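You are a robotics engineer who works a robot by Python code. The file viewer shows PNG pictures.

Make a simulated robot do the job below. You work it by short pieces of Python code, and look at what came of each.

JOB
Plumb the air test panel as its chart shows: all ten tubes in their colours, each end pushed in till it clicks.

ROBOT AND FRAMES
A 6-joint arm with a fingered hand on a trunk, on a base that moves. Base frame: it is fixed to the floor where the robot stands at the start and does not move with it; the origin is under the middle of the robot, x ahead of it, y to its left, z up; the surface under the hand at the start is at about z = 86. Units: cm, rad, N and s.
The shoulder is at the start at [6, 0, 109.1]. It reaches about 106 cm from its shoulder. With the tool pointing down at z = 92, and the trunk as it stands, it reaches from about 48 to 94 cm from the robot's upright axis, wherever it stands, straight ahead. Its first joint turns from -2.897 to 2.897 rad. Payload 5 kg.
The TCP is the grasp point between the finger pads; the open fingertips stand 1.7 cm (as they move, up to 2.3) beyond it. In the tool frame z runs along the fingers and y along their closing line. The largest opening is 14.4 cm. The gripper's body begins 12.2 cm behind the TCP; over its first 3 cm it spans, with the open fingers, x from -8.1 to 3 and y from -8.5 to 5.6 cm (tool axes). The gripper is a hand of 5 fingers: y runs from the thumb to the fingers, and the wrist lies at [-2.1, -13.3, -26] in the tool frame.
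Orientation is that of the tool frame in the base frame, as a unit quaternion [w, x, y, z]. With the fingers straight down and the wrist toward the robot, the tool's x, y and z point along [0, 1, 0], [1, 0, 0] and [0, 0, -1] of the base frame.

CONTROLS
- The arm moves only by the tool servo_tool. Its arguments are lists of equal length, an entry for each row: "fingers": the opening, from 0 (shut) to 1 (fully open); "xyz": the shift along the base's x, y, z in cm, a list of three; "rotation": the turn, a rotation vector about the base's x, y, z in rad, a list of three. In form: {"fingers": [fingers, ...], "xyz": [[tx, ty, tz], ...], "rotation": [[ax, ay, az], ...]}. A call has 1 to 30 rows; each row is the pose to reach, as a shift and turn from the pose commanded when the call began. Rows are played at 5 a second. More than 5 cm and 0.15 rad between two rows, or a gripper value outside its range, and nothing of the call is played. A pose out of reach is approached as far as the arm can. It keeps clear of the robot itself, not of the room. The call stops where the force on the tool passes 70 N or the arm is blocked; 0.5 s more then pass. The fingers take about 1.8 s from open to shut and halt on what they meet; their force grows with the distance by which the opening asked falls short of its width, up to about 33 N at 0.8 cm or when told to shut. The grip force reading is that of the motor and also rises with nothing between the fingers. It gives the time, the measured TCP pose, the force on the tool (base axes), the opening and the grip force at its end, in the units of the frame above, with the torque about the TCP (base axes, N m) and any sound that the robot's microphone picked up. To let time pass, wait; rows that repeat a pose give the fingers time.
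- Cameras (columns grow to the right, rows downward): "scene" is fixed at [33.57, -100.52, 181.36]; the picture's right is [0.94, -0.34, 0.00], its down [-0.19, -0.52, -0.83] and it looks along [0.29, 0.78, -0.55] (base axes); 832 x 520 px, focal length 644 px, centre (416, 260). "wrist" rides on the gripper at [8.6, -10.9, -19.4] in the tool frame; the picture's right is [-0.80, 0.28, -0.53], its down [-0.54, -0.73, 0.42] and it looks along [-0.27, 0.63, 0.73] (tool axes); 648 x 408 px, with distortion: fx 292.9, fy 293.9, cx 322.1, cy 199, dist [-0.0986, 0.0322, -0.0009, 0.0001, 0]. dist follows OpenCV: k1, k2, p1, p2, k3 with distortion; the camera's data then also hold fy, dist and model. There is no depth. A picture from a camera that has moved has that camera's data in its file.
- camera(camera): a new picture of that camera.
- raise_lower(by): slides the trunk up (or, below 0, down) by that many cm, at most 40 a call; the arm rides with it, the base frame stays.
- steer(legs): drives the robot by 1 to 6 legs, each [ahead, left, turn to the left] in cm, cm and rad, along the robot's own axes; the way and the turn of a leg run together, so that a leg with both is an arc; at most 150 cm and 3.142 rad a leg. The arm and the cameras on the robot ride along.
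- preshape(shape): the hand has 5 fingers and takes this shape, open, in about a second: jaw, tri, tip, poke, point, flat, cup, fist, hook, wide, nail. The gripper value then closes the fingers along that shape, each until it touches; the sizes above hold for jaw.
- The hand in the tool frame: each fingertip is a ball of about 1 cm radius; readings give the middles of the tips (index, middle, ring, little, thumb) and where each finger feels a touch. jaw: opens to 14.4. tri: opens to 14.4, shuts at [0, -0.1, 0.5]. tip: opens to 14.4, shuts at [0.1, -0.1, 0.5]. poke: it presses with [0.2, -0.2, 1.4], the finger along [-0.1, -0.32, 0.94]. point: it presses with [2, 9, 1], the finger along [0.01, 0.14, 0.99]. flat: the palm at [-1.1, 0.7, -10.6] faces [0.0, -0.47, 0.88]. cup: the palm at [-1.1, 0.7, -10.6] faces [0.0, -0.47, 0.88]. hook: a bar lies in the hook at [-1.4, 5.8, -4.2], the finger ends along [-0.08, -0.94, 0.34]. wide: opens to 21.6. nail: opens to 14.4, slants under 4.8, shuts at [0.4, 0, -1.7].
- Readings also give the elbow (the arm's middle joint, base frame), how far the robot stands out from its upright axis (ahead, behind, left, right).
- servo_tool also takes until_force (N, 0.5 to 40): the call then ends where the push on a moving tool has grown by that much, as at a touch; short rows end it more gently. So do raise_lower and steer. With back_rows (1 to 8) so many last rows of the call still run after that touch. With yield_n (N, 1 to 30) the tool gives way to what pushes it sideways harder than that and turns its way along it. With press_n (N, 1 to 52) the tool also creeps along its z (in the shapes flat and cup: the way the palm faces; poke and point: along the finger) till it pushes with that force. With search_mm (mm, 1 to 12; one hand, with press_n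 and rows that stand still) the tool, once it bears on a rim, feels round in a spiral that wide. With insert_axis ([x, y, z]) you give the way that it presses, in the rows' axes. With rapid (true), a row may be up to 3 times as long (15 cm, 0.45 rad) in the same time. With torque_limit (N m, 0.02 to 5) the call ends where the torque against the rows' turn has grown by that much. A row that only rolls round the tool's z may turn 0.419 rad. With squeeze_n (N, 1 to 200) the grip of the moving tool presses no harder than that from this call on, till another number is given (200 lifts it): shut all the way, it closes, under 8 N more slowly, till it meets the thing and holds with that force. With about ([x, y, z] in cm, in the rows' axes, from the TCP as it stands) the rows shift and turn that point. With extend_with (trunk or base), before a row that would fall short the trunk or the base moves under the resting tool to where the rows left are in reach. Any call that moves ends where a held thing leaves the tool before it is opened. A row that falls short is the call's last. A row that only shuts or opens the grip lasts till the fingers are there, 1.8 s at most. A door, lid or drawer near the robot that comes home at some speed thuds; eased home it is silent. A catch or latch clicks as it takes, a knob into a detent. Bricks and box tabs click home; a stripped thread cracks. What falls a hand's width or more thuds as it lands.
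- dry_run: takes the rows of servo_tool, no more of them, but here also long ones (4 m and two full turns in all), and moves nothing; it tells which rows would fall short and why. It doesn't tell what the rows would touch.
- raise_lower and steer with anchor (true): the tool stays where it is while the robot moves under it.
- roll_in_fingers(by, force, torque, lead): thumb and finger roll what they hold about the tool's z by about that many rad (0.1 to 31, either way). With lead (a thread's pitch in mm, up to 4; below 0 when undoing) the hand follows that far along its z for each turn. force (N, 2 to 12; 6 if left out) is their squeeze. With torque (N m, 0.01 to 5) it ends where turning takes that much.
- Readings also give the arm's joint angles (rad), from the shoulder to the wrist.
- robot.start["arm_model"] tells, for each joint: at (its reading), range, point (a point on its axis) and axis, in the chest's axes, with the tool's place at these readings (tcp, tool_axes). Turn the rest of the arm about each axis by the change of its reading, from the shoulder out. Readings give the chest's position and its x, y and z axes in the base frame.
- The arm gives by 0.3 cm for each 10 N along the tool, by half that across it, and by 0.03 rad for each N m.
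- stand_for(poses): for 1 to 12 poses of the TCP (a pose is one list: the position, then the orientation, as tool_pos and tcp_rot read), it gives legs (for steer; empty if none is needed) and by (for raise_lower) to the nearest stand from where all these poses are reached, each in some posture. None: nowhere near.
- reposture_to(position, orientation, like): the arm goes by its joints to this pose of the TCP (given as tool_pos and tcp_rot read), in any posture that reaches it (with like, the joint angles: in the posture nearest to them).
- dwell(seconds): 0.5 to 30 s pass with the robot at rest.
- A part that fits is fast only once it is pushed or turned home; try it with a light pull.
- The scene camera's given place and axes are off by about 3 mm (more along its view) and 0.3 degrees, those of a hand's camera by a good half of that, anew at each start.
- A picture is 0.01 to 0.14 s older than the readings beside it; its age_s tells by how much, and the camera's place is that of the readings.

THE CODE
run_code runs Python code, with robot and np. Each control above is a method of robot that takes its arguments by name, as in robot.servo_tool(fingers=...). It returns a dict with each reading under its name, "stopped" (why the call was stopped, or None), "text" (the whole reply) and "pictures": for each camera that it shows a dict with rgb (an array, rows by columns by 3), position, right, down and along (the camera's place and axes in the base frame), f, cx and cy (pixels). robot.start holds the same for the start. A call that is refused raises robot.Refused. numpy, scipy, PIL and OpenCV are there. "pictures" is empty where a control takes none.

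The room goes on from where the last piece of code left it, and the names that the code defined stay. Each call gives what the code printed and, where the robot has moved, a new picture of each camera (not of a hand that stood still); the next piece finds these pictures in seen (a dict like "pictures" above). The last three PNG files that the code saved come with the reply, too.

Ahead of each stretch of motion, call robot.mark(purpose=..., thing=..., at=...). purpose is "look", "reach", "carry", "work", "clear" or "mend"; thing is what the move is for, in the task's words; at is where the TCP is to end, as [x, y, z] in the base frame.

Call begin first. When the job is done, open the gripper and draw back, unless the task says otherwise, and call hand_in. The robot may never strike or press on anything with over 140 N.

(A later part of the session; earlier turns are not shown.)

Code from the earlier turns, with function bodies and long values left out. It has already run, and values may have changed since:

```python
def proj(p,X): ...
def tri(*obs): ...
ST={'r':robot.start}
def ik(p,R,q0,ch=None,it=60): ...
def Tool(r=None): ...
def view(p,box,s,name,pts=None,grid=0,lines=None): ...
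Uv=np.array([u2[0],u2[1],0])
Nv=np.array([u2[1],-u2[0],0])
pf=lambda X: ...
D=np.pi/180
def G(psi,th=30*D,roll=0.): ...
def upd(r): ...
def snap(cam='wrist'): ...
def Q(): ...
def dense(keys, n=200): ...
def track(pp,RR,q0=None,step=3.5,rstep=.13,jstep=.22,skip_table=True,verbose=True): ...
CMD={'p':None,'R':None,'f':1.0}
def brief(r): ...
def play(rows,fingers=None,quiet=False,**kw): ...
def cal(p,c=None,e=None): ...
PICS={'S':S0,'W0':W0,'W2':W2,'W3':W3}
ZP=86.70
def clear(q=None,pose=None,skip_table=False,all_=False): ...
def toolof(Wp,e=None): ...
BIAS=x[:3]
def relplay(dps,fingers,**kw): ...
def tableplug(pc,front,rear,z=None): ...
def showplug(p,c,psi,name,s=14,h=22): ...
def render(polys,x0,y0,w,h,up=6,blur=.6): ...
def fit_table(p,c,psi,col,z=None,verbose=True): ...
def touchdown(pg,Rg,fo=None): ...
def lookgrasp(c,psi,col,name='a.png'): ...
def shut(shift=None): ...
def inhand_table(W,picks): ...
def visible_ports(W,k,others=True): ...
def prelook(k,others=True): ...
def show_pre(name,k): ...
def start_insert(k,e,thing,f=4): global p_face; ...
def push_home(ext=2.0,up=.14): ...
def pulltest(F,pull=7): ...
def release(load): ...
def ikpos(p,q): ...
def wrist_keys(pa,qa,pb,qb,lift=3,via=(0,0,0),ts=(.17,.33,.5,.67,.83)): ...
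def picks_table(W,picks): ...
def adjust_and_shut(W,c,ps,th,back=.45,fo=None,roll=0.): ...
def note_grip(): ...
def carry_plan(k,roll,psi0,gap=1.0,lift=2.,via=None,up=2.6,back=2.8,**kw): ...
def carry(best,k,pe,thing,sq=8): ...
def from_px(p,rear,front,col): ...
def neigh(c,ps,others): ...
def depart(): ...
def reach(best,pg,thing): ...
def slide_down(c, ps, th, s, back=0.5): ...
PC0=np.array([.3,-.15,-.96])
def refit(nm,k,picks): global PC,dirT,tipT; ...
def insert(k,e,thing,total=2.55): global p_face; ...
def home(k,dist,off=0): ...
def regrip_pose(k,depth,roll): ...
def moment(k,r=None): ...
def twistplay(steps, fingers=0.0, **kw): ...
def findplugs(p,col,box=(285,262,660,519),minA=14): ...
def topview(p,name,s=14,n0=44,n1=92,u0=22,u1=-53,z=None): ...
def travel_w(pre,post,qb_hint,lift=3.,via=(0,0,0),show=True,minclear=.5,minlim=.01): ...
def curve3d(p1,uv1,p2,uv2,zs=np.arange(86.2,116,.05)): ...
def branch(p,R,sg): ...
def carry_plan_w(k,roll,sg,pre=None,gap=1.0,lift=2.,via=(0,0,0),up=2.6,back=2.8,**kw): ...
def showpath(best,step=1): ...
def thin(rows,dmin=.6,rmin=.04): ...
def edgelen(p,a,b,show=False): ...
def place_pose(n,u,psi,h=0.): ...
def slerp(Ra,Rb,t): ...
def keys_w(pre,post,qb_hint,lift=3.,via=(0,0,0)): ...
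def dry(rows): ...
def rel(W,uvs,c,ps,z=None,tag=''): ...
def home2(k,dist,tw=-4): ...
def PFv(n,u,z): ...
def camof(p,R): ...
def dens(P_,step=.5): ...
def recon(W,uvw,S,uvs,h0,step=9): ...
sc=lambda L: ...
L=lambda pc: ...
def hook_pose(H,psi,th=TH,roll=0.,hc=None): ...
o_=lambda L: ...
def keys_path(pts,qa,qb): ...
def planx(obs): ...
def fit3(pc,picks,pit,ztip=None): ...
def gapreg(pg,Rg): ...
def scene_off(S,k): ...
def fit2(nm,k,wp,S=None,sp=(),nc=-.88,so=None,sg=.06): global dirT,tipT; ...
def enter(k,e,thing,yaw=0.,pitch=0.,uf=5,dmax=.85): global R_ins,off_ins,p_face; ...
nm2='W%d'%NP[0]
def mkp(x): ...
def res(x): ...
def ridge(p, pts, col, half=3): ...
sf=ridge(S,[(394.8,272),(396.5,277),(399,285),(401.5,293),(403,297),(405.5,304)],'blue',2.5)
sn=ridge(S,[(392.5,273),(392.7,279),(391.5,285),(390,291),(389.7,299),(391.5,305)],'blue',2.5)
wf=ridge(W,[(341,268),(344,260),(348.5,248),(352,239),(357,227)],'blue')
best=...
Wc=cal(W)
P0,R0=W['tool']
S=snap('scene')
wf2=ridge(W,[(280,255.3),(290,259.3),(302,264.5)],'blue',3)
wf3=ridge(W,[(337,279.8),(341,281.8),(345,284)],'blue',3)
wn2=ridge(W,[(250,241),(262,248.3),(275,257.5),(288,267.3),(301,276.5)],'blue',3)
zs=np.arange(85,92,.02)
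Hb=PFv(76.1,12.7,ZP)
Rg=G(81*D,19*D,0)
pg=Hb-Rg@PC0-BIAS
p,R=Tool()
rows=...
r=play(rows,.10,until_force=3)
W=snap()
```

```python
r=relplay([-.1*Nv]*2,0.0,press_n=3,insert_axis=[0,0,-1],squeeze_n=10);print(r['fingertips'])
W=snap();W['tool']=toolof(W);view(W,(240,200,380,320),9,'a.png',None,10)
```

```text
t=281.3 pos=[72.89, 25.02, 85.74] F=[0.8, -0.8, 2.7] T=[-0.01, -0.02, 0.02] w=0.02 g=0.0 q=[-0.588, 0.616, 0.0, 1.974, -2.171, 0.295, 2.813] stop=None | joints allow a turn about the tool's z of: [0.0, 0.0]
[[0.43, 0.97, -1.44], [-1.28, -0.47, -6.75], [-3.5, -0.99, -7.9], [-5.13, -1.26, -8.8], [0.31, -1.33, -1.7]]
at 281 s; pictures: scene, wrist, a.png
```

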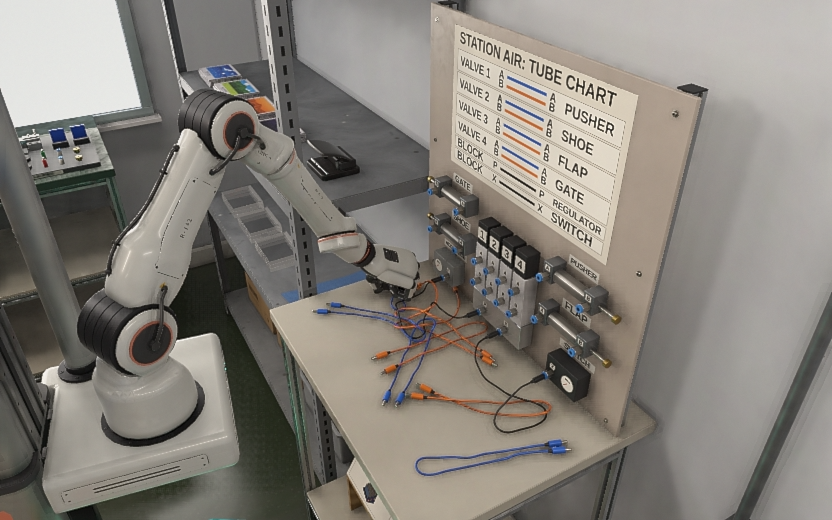

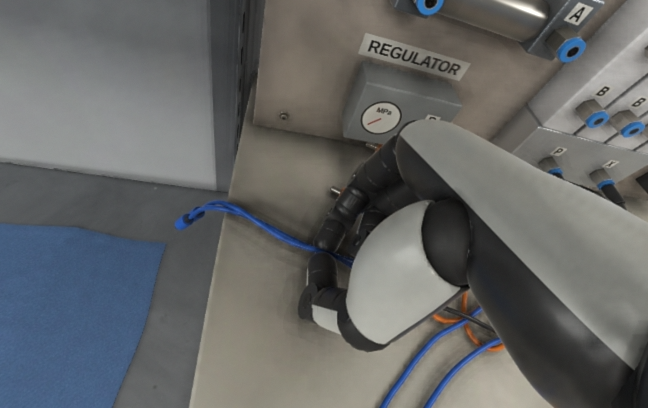

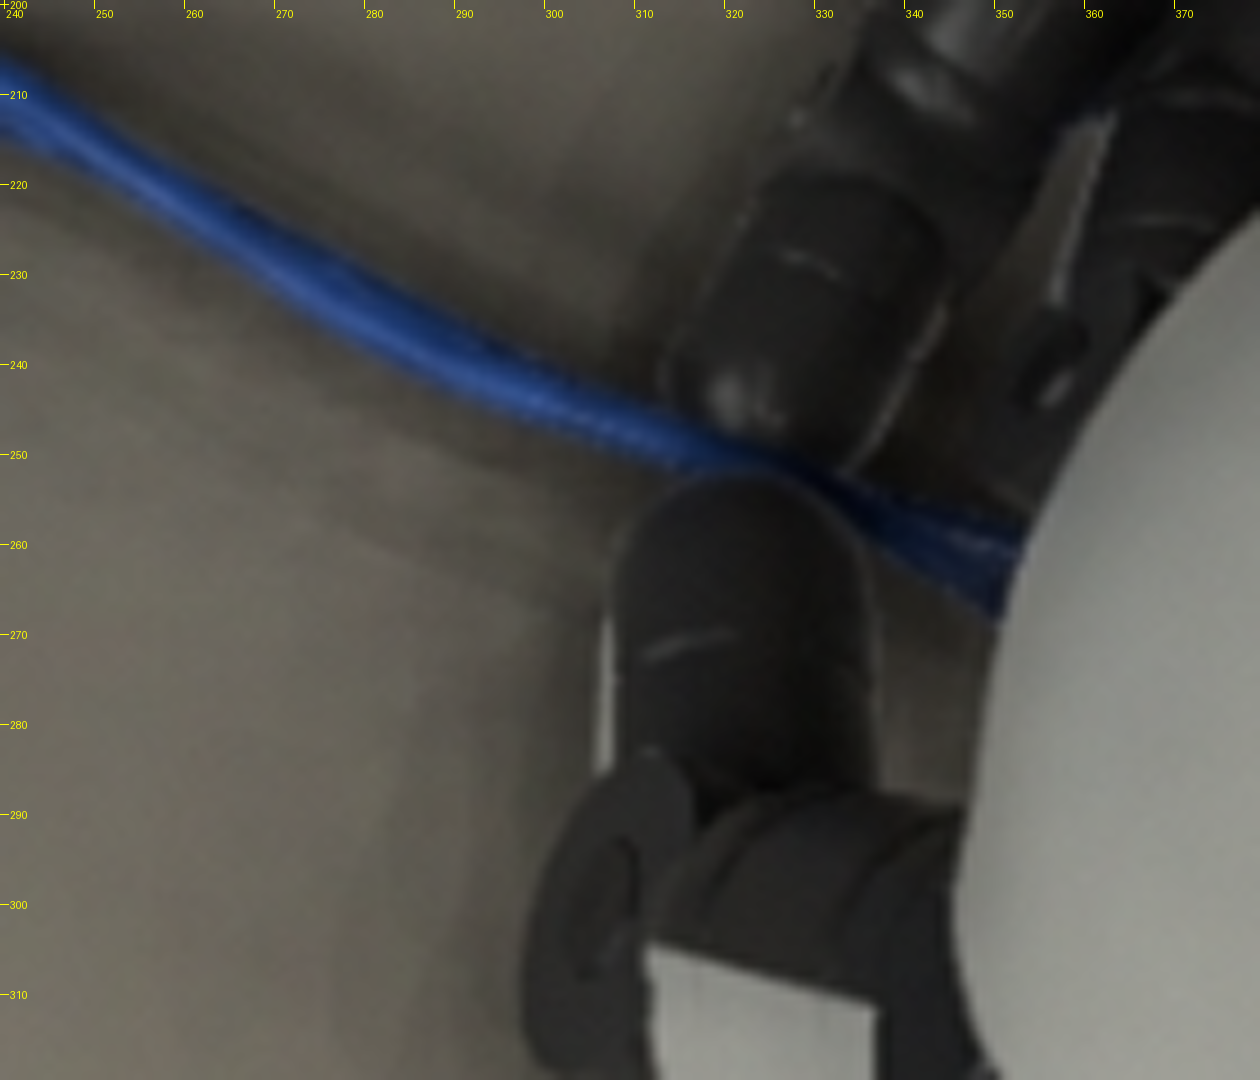

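```python
r=upd(robot.dwell(seconds=.5));print(brief(r),r['fingertips'])
W=snap();W['tool']=toolof(W);view(W,(240,200,380,320),9,'a.png',None,10)
```

```text
t=282.9 pos=[72.93, 25.0, 85.56] F=[-0.3, -1.2, 1.0] T=[-0.02, 0.01, 0.01] w=0.02 g=9.5 q=[-0.588, 0.618, 0.0, 1.972, -2.175, 0.295, 2.815] stop=None | mean force: [-0.07, -0.48, 0.91] [[0.6, 0.87, -1.57], [-1.15, -0.4, -8.31], [-3.65, -0.7, -9.17], [-5.1, -0.83, -10.03], [0.45, -1.17, -1.78]]
at 283 s; pictures: scene, wrist, a.png
```

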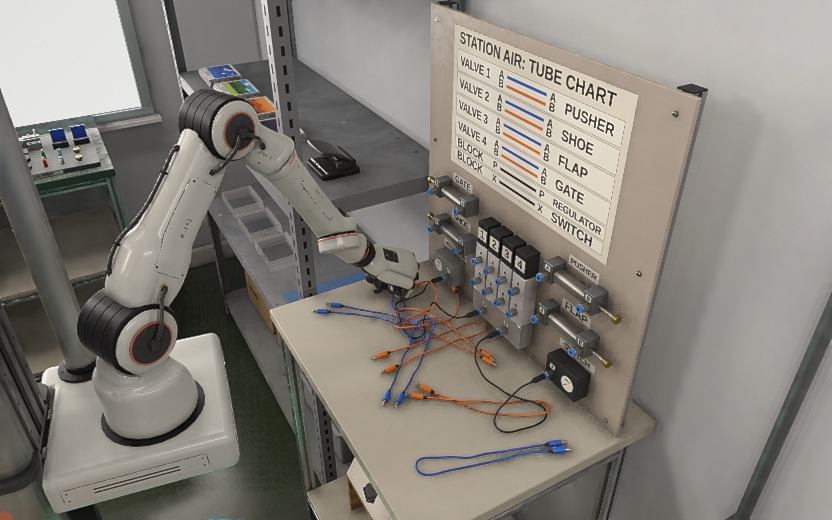

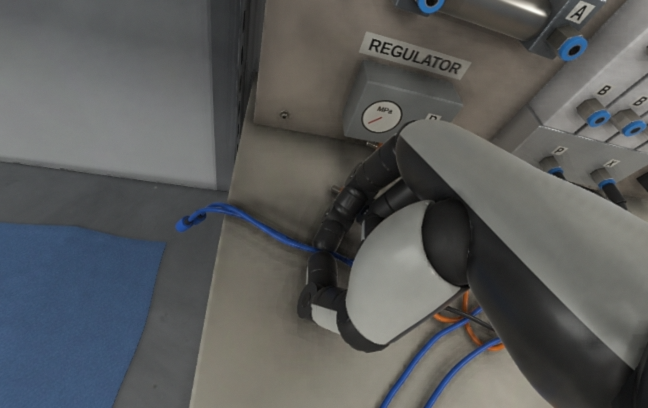

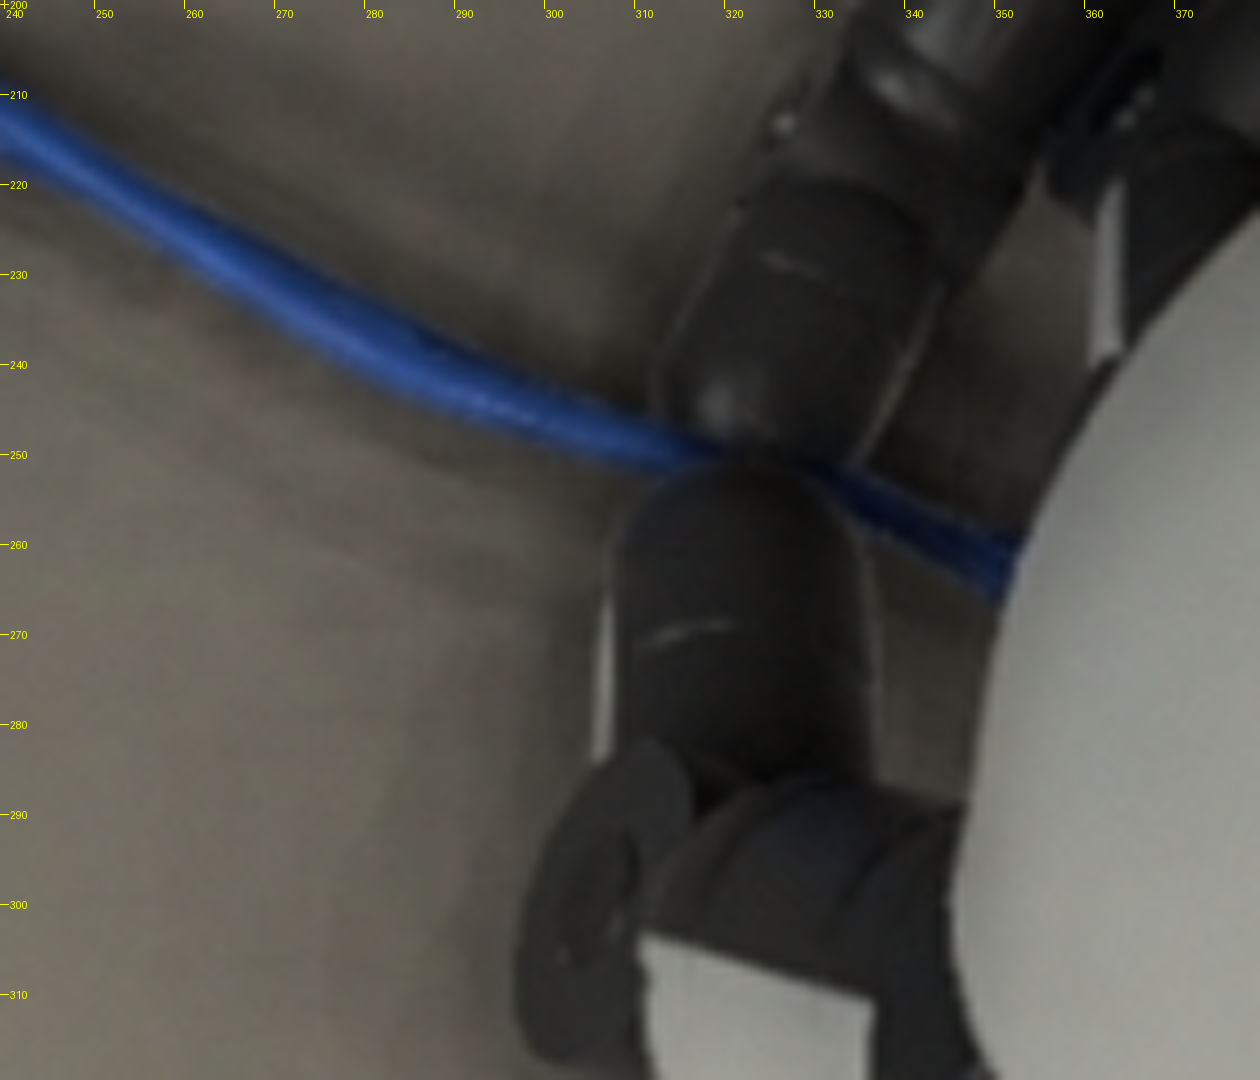

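```python
p,R=Tool();CMD['p']=None
R1=G(70*D,17*D,0);p1=PFv(74,9,ZP+10)-R1@PC0-BIAS
rows,info=track(*dense([(p,R),(p+[0,0,1.5]-.1*Uv,R),(p+[0,0,5]-1.2*Uv-.7*Nv,slerp(R,R1,.3)),(p1,R1)]),step=1.8)
robot.mark(purpose='mend',thing='blue tube hanging over the edge',at=p1.tolist())
r=play(rows,0.0,squeeze_n=12);print(r['fingertips'])
S=snap('scene');view(S,(340,200,480,350),7,'a.png',None,10)
```

```text
{'ok': True, 'n': 9, 'lim': 0.2, 'minj6': 0.28, 'clear': (1.3, 'table:thb2'), 'qend': array([-0.61,  0.36,  0.  ,  2.05, -1.39,  0.45,  2.08])}
t=285.1 pos=[71.42, 20.97, 95.77] F=[1.2, -0.1, -0.9] T=[0.04, 0.01, 0.04] w=0.02 g=11.5 q=[-0.611, 0.347, 0.0, 2.065, -1.403, 0.442, 2.107] stop=None | joints allow a turn about the tool's z of: [3.142, -0.175]
[[0.58, 0.68, -1.57], [-1.15, -0.4, -8.31], [-3.6, -0.61, -9.3], [-5.1, -0.83, -10.03], [0.45, -1.17, -1.78]]
at 285 s; pictures: scene, wrist, a.png
```

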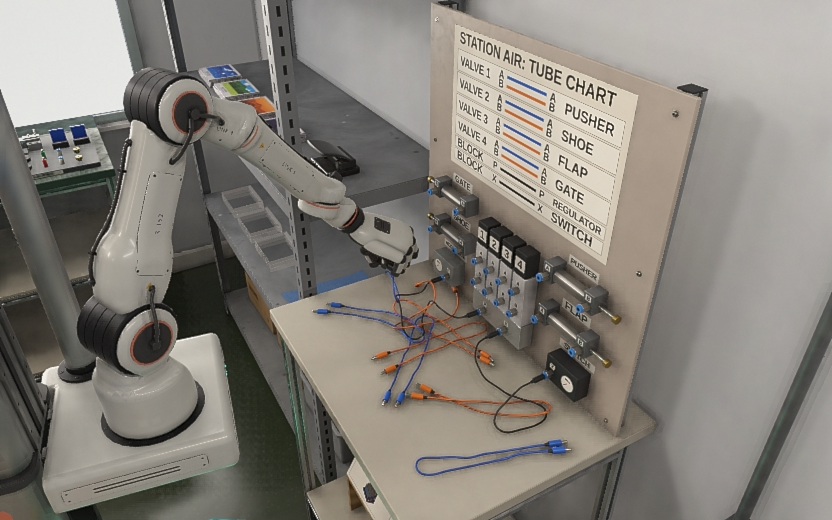

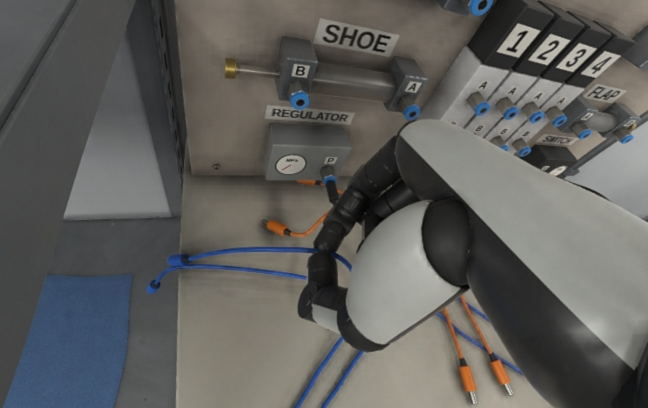

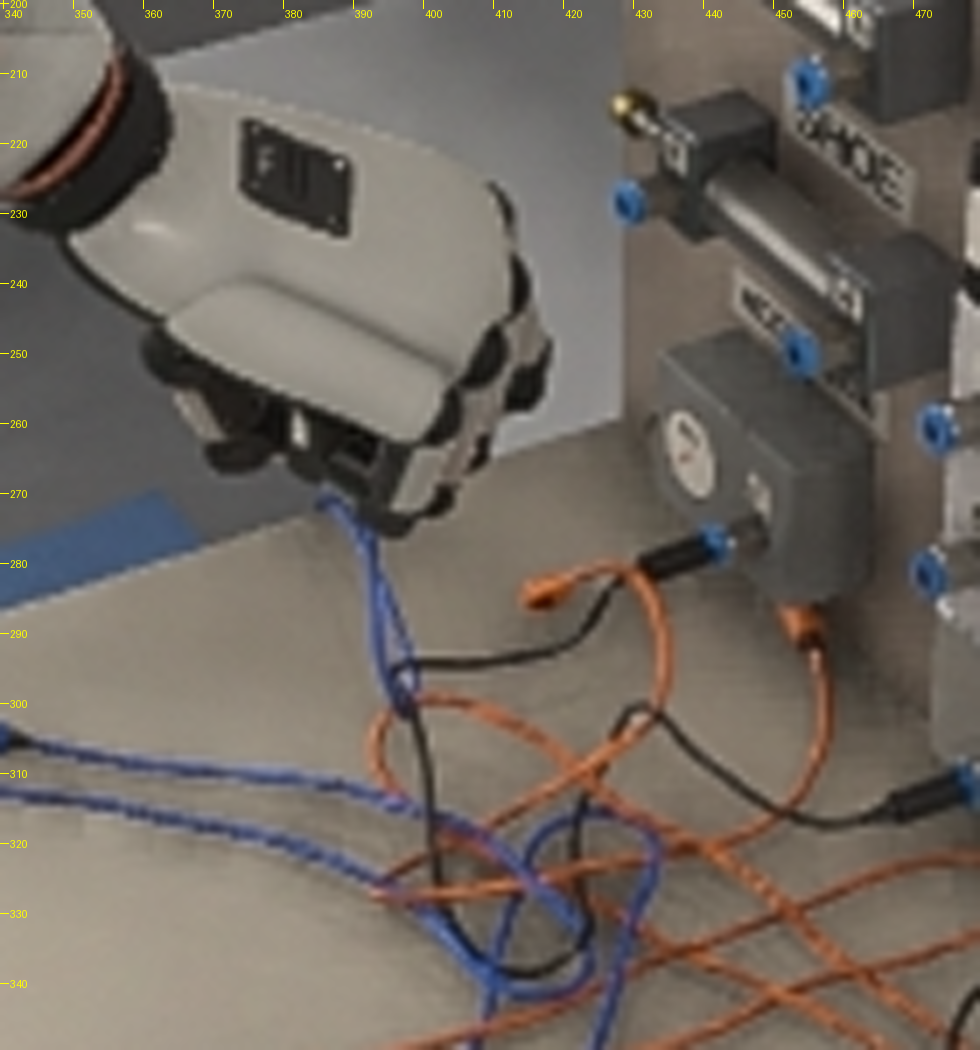

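```python
def TP(n,u,z,psd,thd=17,ro=0):
    R=G(psd*D,thd*D,ro*D);return PFv(n,u,z)-R@PC0-BIAS,R
p,R=Tool()
keys=[(p,R),TP(72.5,5,104,60),TP(70,-2,112,48),TP(68,-7,117,40)]
rows,info=track(*dense(keys),step=2.2)
robot.mark(purpose='mend',thing='blue tube, out of the pile',at=keys[-1][0].tolist())
r=play(rows,0.0);print(r['fingertips'])
S=snap('scene');view(S,(330,170,500,370),5,'a.png',None,10)
```

```text
{'ok': True, 'n': 15, 'lim': 0.48, 'minj6': 0.45, 'clear': (6.4, 'post:cam'), 'qend': array([-0.49, -0.13,  0.  ,  2.07, -1.04,  1.07,  1.56])}
t=288.8 pos=[68.22, 4.06, 116.22] F=[-0.1, 0.0, -0.3] T=[0.02, 0.01, 0.0] w=0.02 g=12.3 q=[-0.485, -0.134, 0.0, 2.079, -1.035, 1.066, 1.559] stop=None | joints allow a turn about the tool's z of: [2.793, -0.698]
[[0.58, 0.68, -1.57], [-1.15, -0.4, -8.31], [-3.6, -0.61, -9.3], [-5.1, -0.83, -10.03], [0.34, -1.2, -1.69]]
at 289 s; pictures: scene, wrist, a.png
```

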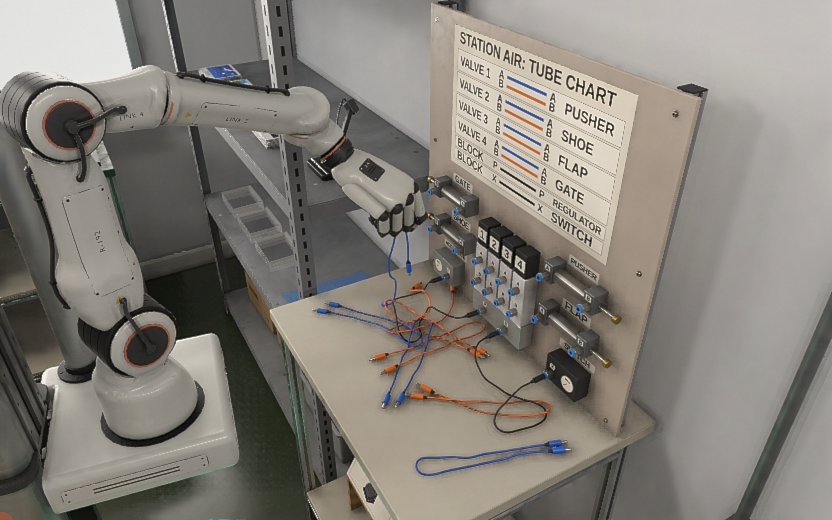

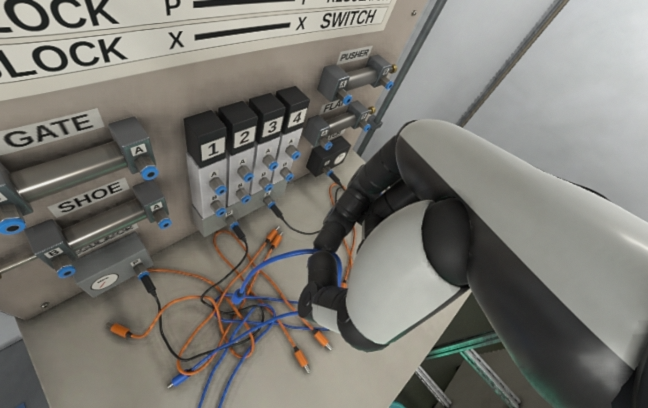

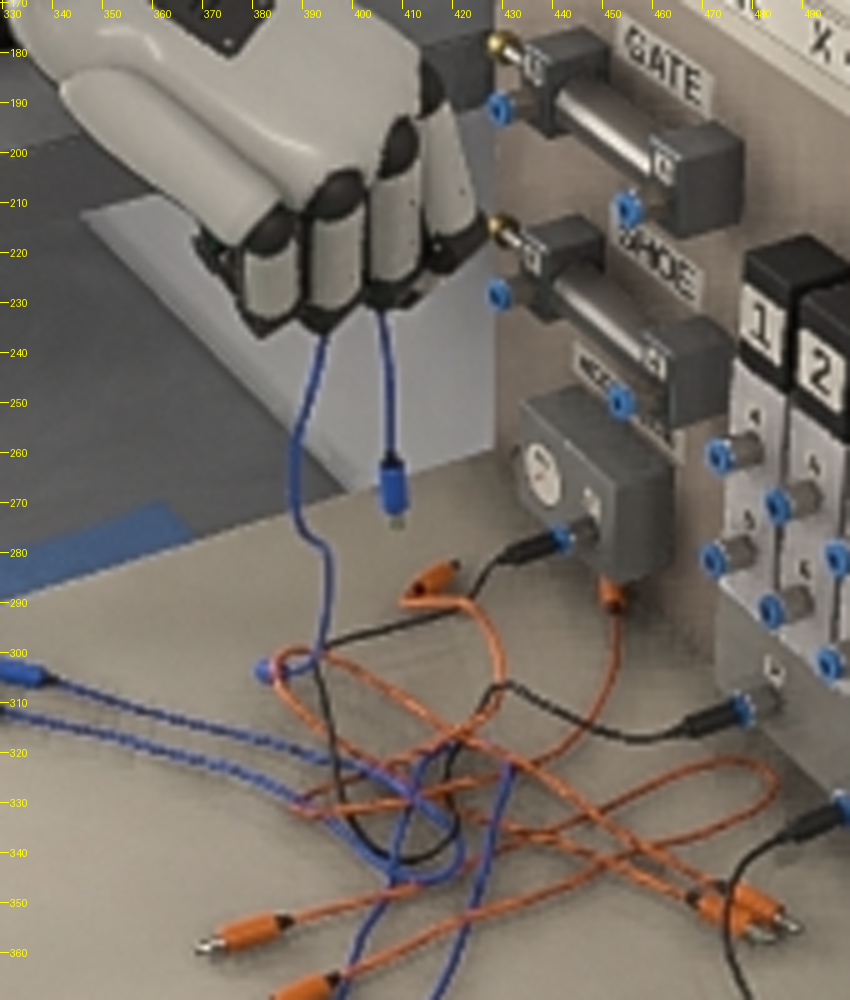

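```python
p,R=Tool();CMD['p']=None
keys=[(p,R),TP(67,-8,126,32),TP(64,-12,133,20),TP(58,-22,133,-5),TP(53.5,-31,130,-30)]
rows,info=track(*dense(keys),step=2.6)
keys2=[keys[-1],TP(53.5,-29,124,-30),TP(53.5,-20,114,-28),TP(53.5,-7,101,-25),TP(53.5,4,91,-25)]
rows2,info2=track(*dense(keys2),q0=info['qend'],step=2.6)
dry(rows)
```

```text
{'ok': True, 'n': 18, 'lim': 0.5, 'minj6': 1.07, 'clear': (16.5, 'parts:pip'), 'qend': array([-0.12, -0.18,  0.  ,  1.81, -1.4 ,  2.1 ,  1.57])}
{'ok': True, 'n': 23, 'lim': 0.21, 'minj6': 1.53, 'clear': (-1.4, 'post:wrist'), 'qend': array([-0.89,  0.54,  0.  ,  1.94, -0.84,  1.53,  2.79])}
every row is in reach
fingertips at the last pose, as now bent (base frame): [[57.2, -22.6, 130.4], [54.6, -19.8, 136.4], [52.5, -18.4, 136.7], [51.1, -17.3, 136.9], [58.0, -20.9, 130.6]]
at 289 s; pictures: scene, wrist
```

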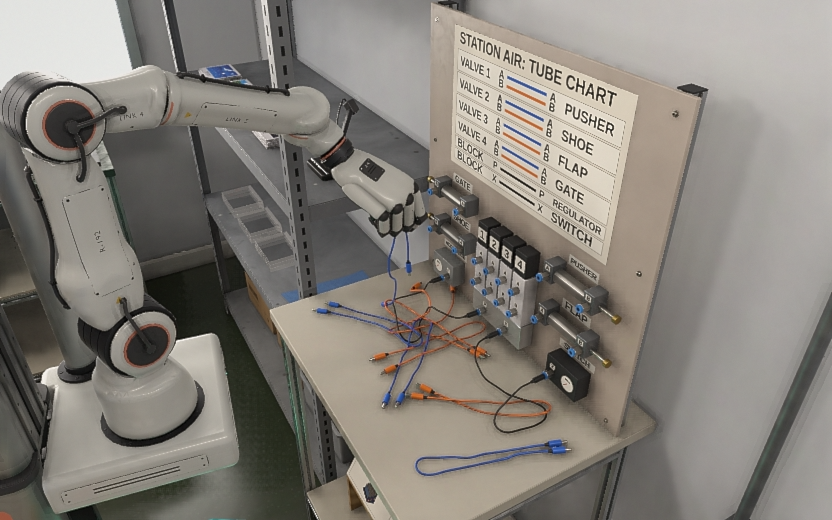

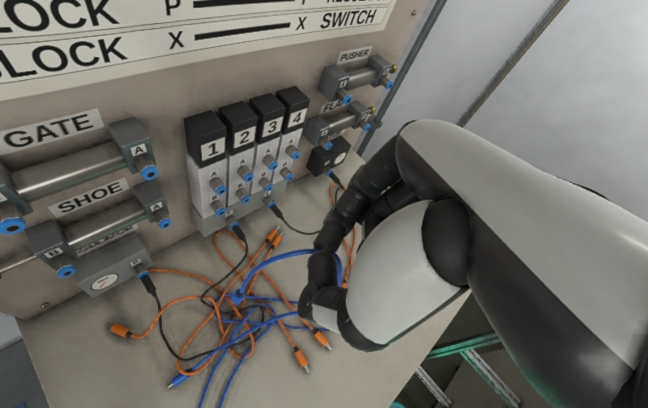

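```python
robot.mark(purpose='mend',thing='blue tube, to the free front strip',at=keys[-1][0].tolist())
r=play(rows,0.0);print(r['fingertips'])
S=snap('scene');view(S,(250,130,560,440),3,'a.png',None,20)
```

```text
t=293.4 pos=[57.48, -21.99, 128.83] F=[-0.6, -0.4, -0.5] T=[-0.01, -0.05, -0.01] w=0.02 g=12.1 q=[-0.122, -0.187, 0.0, 1.817, -1.403, 2.105, 1.571] stop=None | joints allow a turn about the tool's z of: [2.094, -1.571]
[[0.53, 0.7, -1.58], [-1.15, -0.4, -8.31], [-3.6, -0.61, -9.3], [-5.1, -0.83, -10.03], [0.28, -1.1, -1.83]]
at 294 s; pictures: scene, wrist, a.png
```

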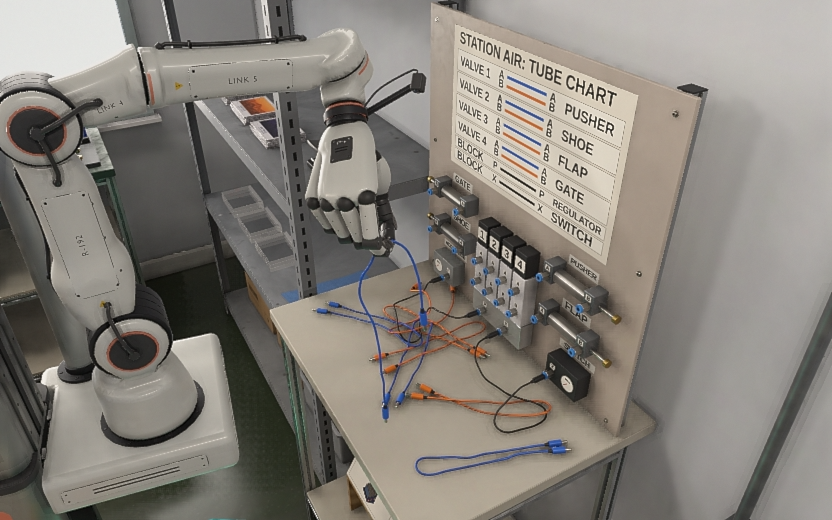

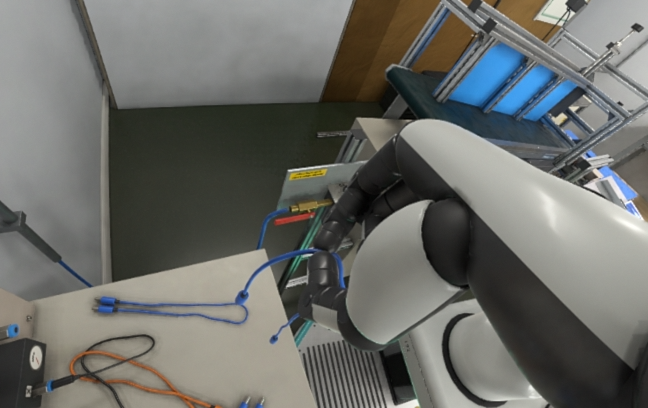

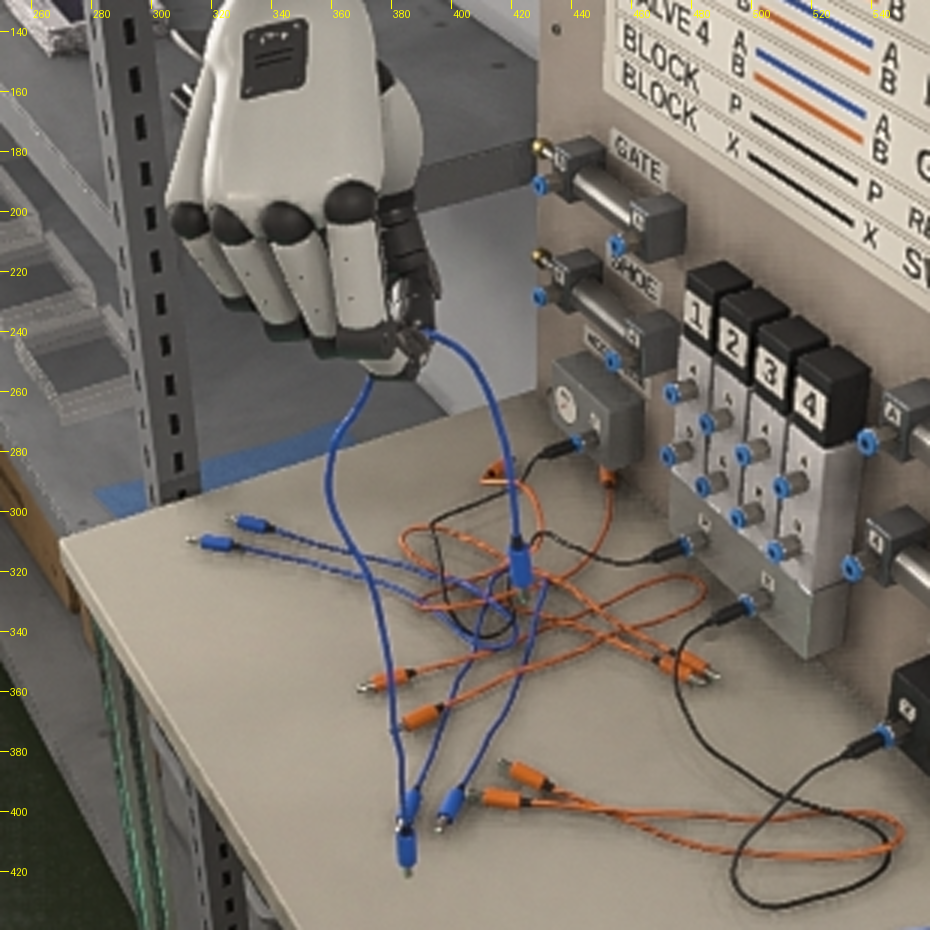

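```python
S=snap('scene');W=snap();Sc=cal(S);Wc=cal(W)
view(W,(220,240,340,360),7,'a.png',None,10);view(S,(360,300,440,430),7,'b.png',None,10)
for a,b in (((385,412),(273,340)),((423,318),(241.5,298))):
    X,e=tri((Sc,a),(Wc,b));print(pf(X),e)
```

```text
[ 52.12 -30.3   94.46] [0.06, 0.06]
[ 58.12 -33.44 115.86] [0.06, 0.06]
at 294 s; pictures: a.png, b.png
```

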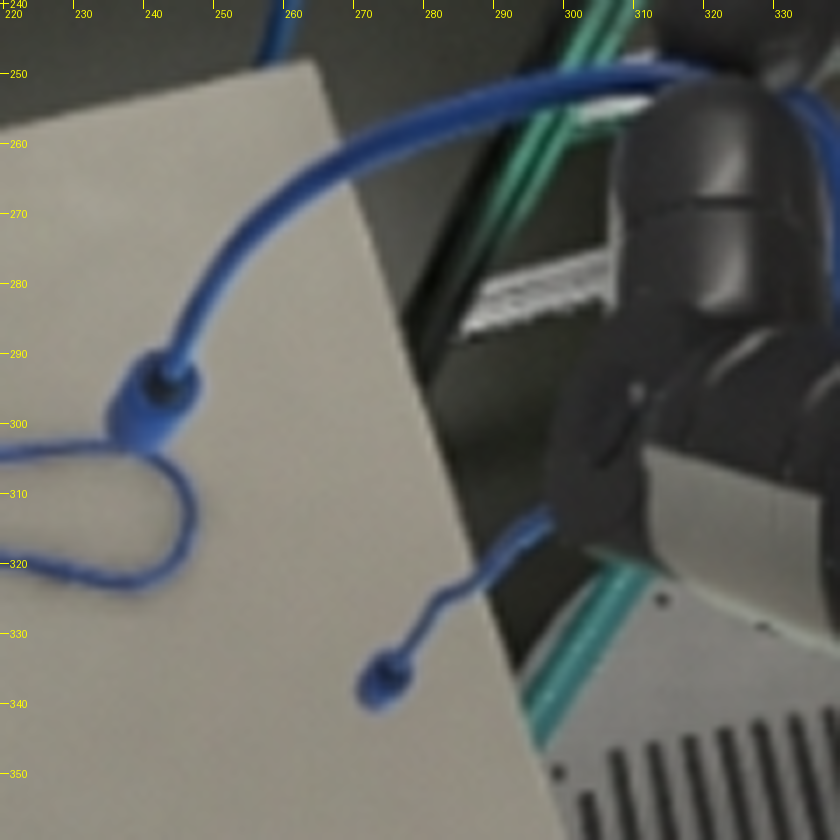

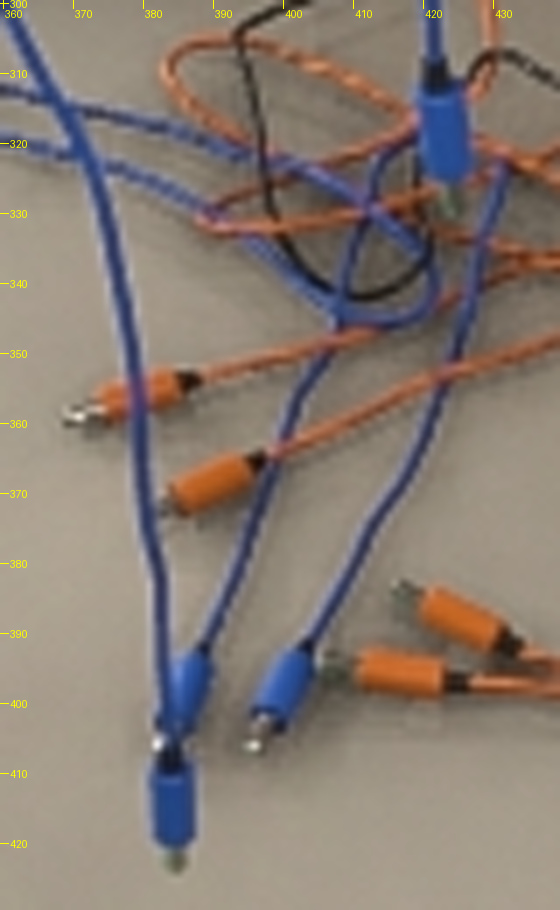

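```python
p,R=Tool();CMD['p']=None
keys2=[(p,R),TP(53,-31.5,124.3,-33),TP(53,-29,121,-35),TP(52.8,-21,113,-40,17,5),TP(52,-9.5,102,-45,15,14),TP(51.8,0,92.5,-42,14,22),TP(51.8,2.5,89.5,-40,14,24)]
rows2,info2=track(*dense(keys2),step=2.4)
if info2['ok'] and info2['clear'][0]>.8 and info2['lim']>.03:
    robot.mark(purpose='mend',thing='blue tube, laid on the free front strip',at=keys2[-1][0].tolist())
    r=play(rows2,0.0);S=snap('scene');topview(S,'a.png')
```

```text
{'ok': True, 'n': 25, 'lim': -0.16, 'minj6': 0.96, 'clear': (3.2, 'table:idx2'), 'qend': array([-0.79,  0.3 ,  0.  ,  2.26, -0.55,  0.96,  3.16])}
at 294 s; pictures: none, as the robot has not moved
```

```python
for e_ps,e_th,e_ro in ((-25,6,15),(-20,5,14),(-15,4,12),(-10,4,10)):
    keys2=[(p,R),TP(53,-31.5,124.3,-33),TP(53,-29,121,-35),TP(52.8,-21,113,-38,14,4),TP(51.8,-9.5,102,-38,8,9),TP(51.5,0,92.5,e_ps-4,e_th,e_ro),TP(51.5,2.5,89.5,e_ps,e_th,e_ro)]
    rows2,info2=track(*dense(keys2),step=2.4)
    if info2['ok'] and info2['clear'][0]>.8 and info2['lim']>.05: break
else: rows2=None
if rows2:
    robot.mark(purpose='mend',thing='blue tube, laid on the free front strip',at=keys2[-1][0].tolist())
    r=play(rows2,0.0);S=snap('scene');topview(S,'a.png')
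```

```text
{'ok': True, 'n': 25, 'lim': 0.3, 'minj6': 1.12, 'clear': (4.0, 'table:idx2'), 'qend': array([-0.76,  0.34,  0.  ,  2.19, -0.57,  1.12,  2.7 ])}
t=299.9 pos=[49.98, 11.15, 88.46] F=[-0.6, -0.2, -0.1] T=[0.0, 0.02, 0.0] w=0.02 g=12.0 q=[-0.754, 0.333, 0.0, 2.199, -0.569, 1.115, 2.704] stop=None | joints allow a turn about the tool's z of: [1.745, -1.047]
at 300 s; pictures: scene, wrist, a.png
```

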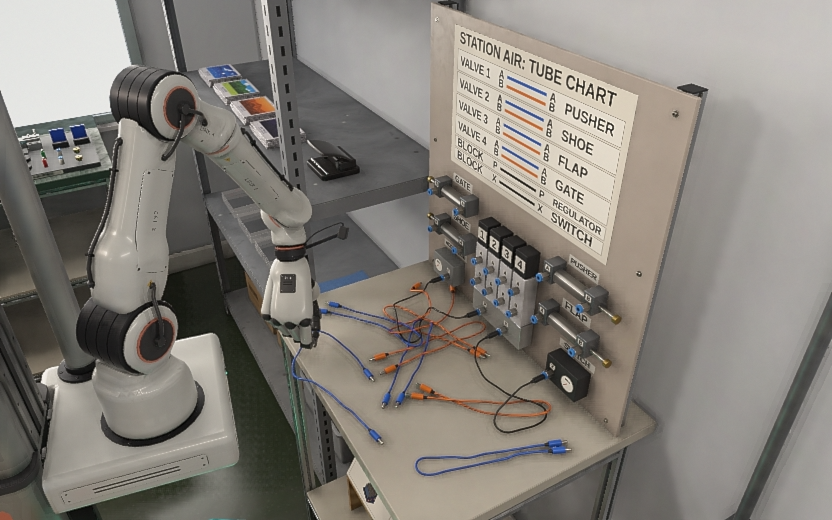

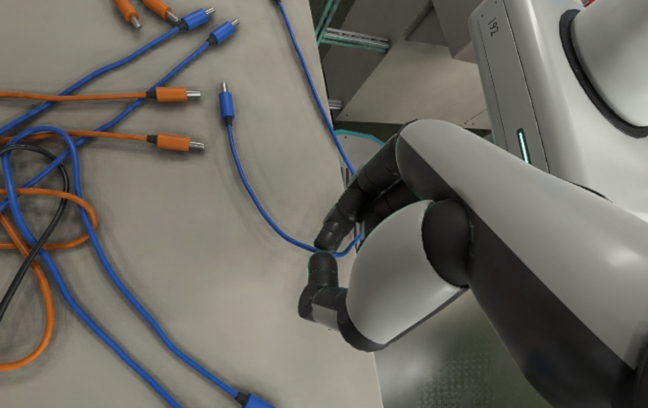

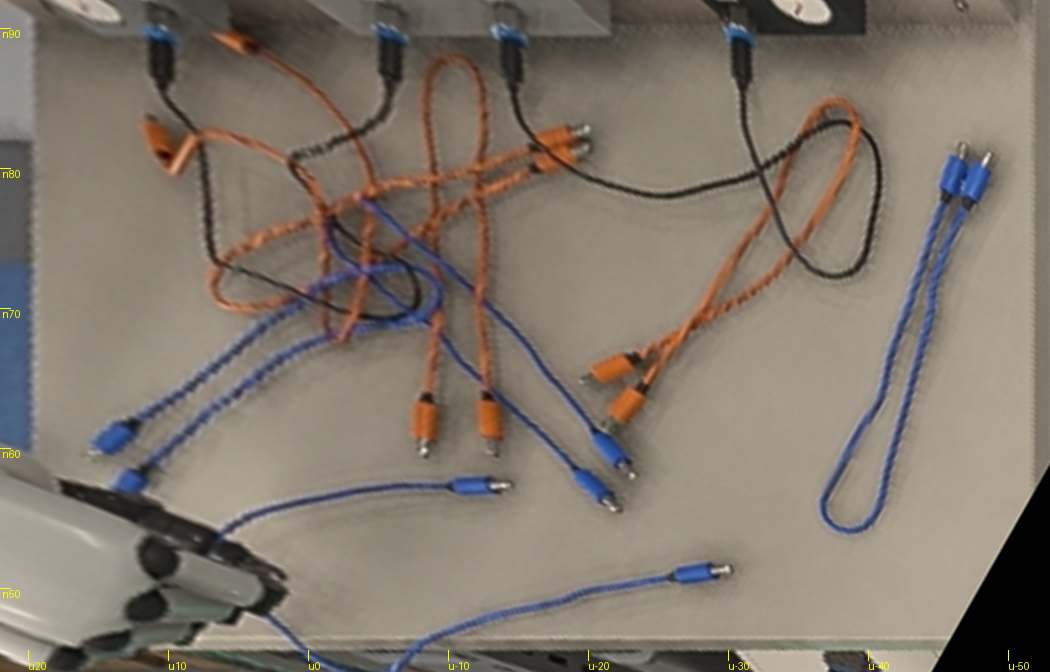

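```python
p,R=Tool()
keys3=[(p,R),TP(54.5,4.2,89.2,-32,6,15),TP(56.3,5.3,88.4,-38,5,14)]
rows3,info3=track(*dense(keys3),step=1.6)
r=play(rows3,0.0);S=snap('scene');topview(S,'a.png')
```

```text
{'ok': True, 'n': 6, 'lim': 0.26, 'minj6': 1.12, 'clear': (2.9, 'table:idx2'), 'qend': array([-0.72,  0.52,  0.  ,  1.94, -0.51,  1.26,  2.75])}
t=301.5 pos=[54.39, 14.64, 87.35] F=[0.1, 0.0, -0.3] T=[-0.02, 0.03, 0.01] w=0.02 g=12.0 q=[-0.717, 0.511, 0.0, 1.948, -0.51, 1.262, 2.745] stop=None | joints allow a turn about the tool's z of: [0.873, -1.92]
at 302 s; pictures: scene, wrist, a.png
```

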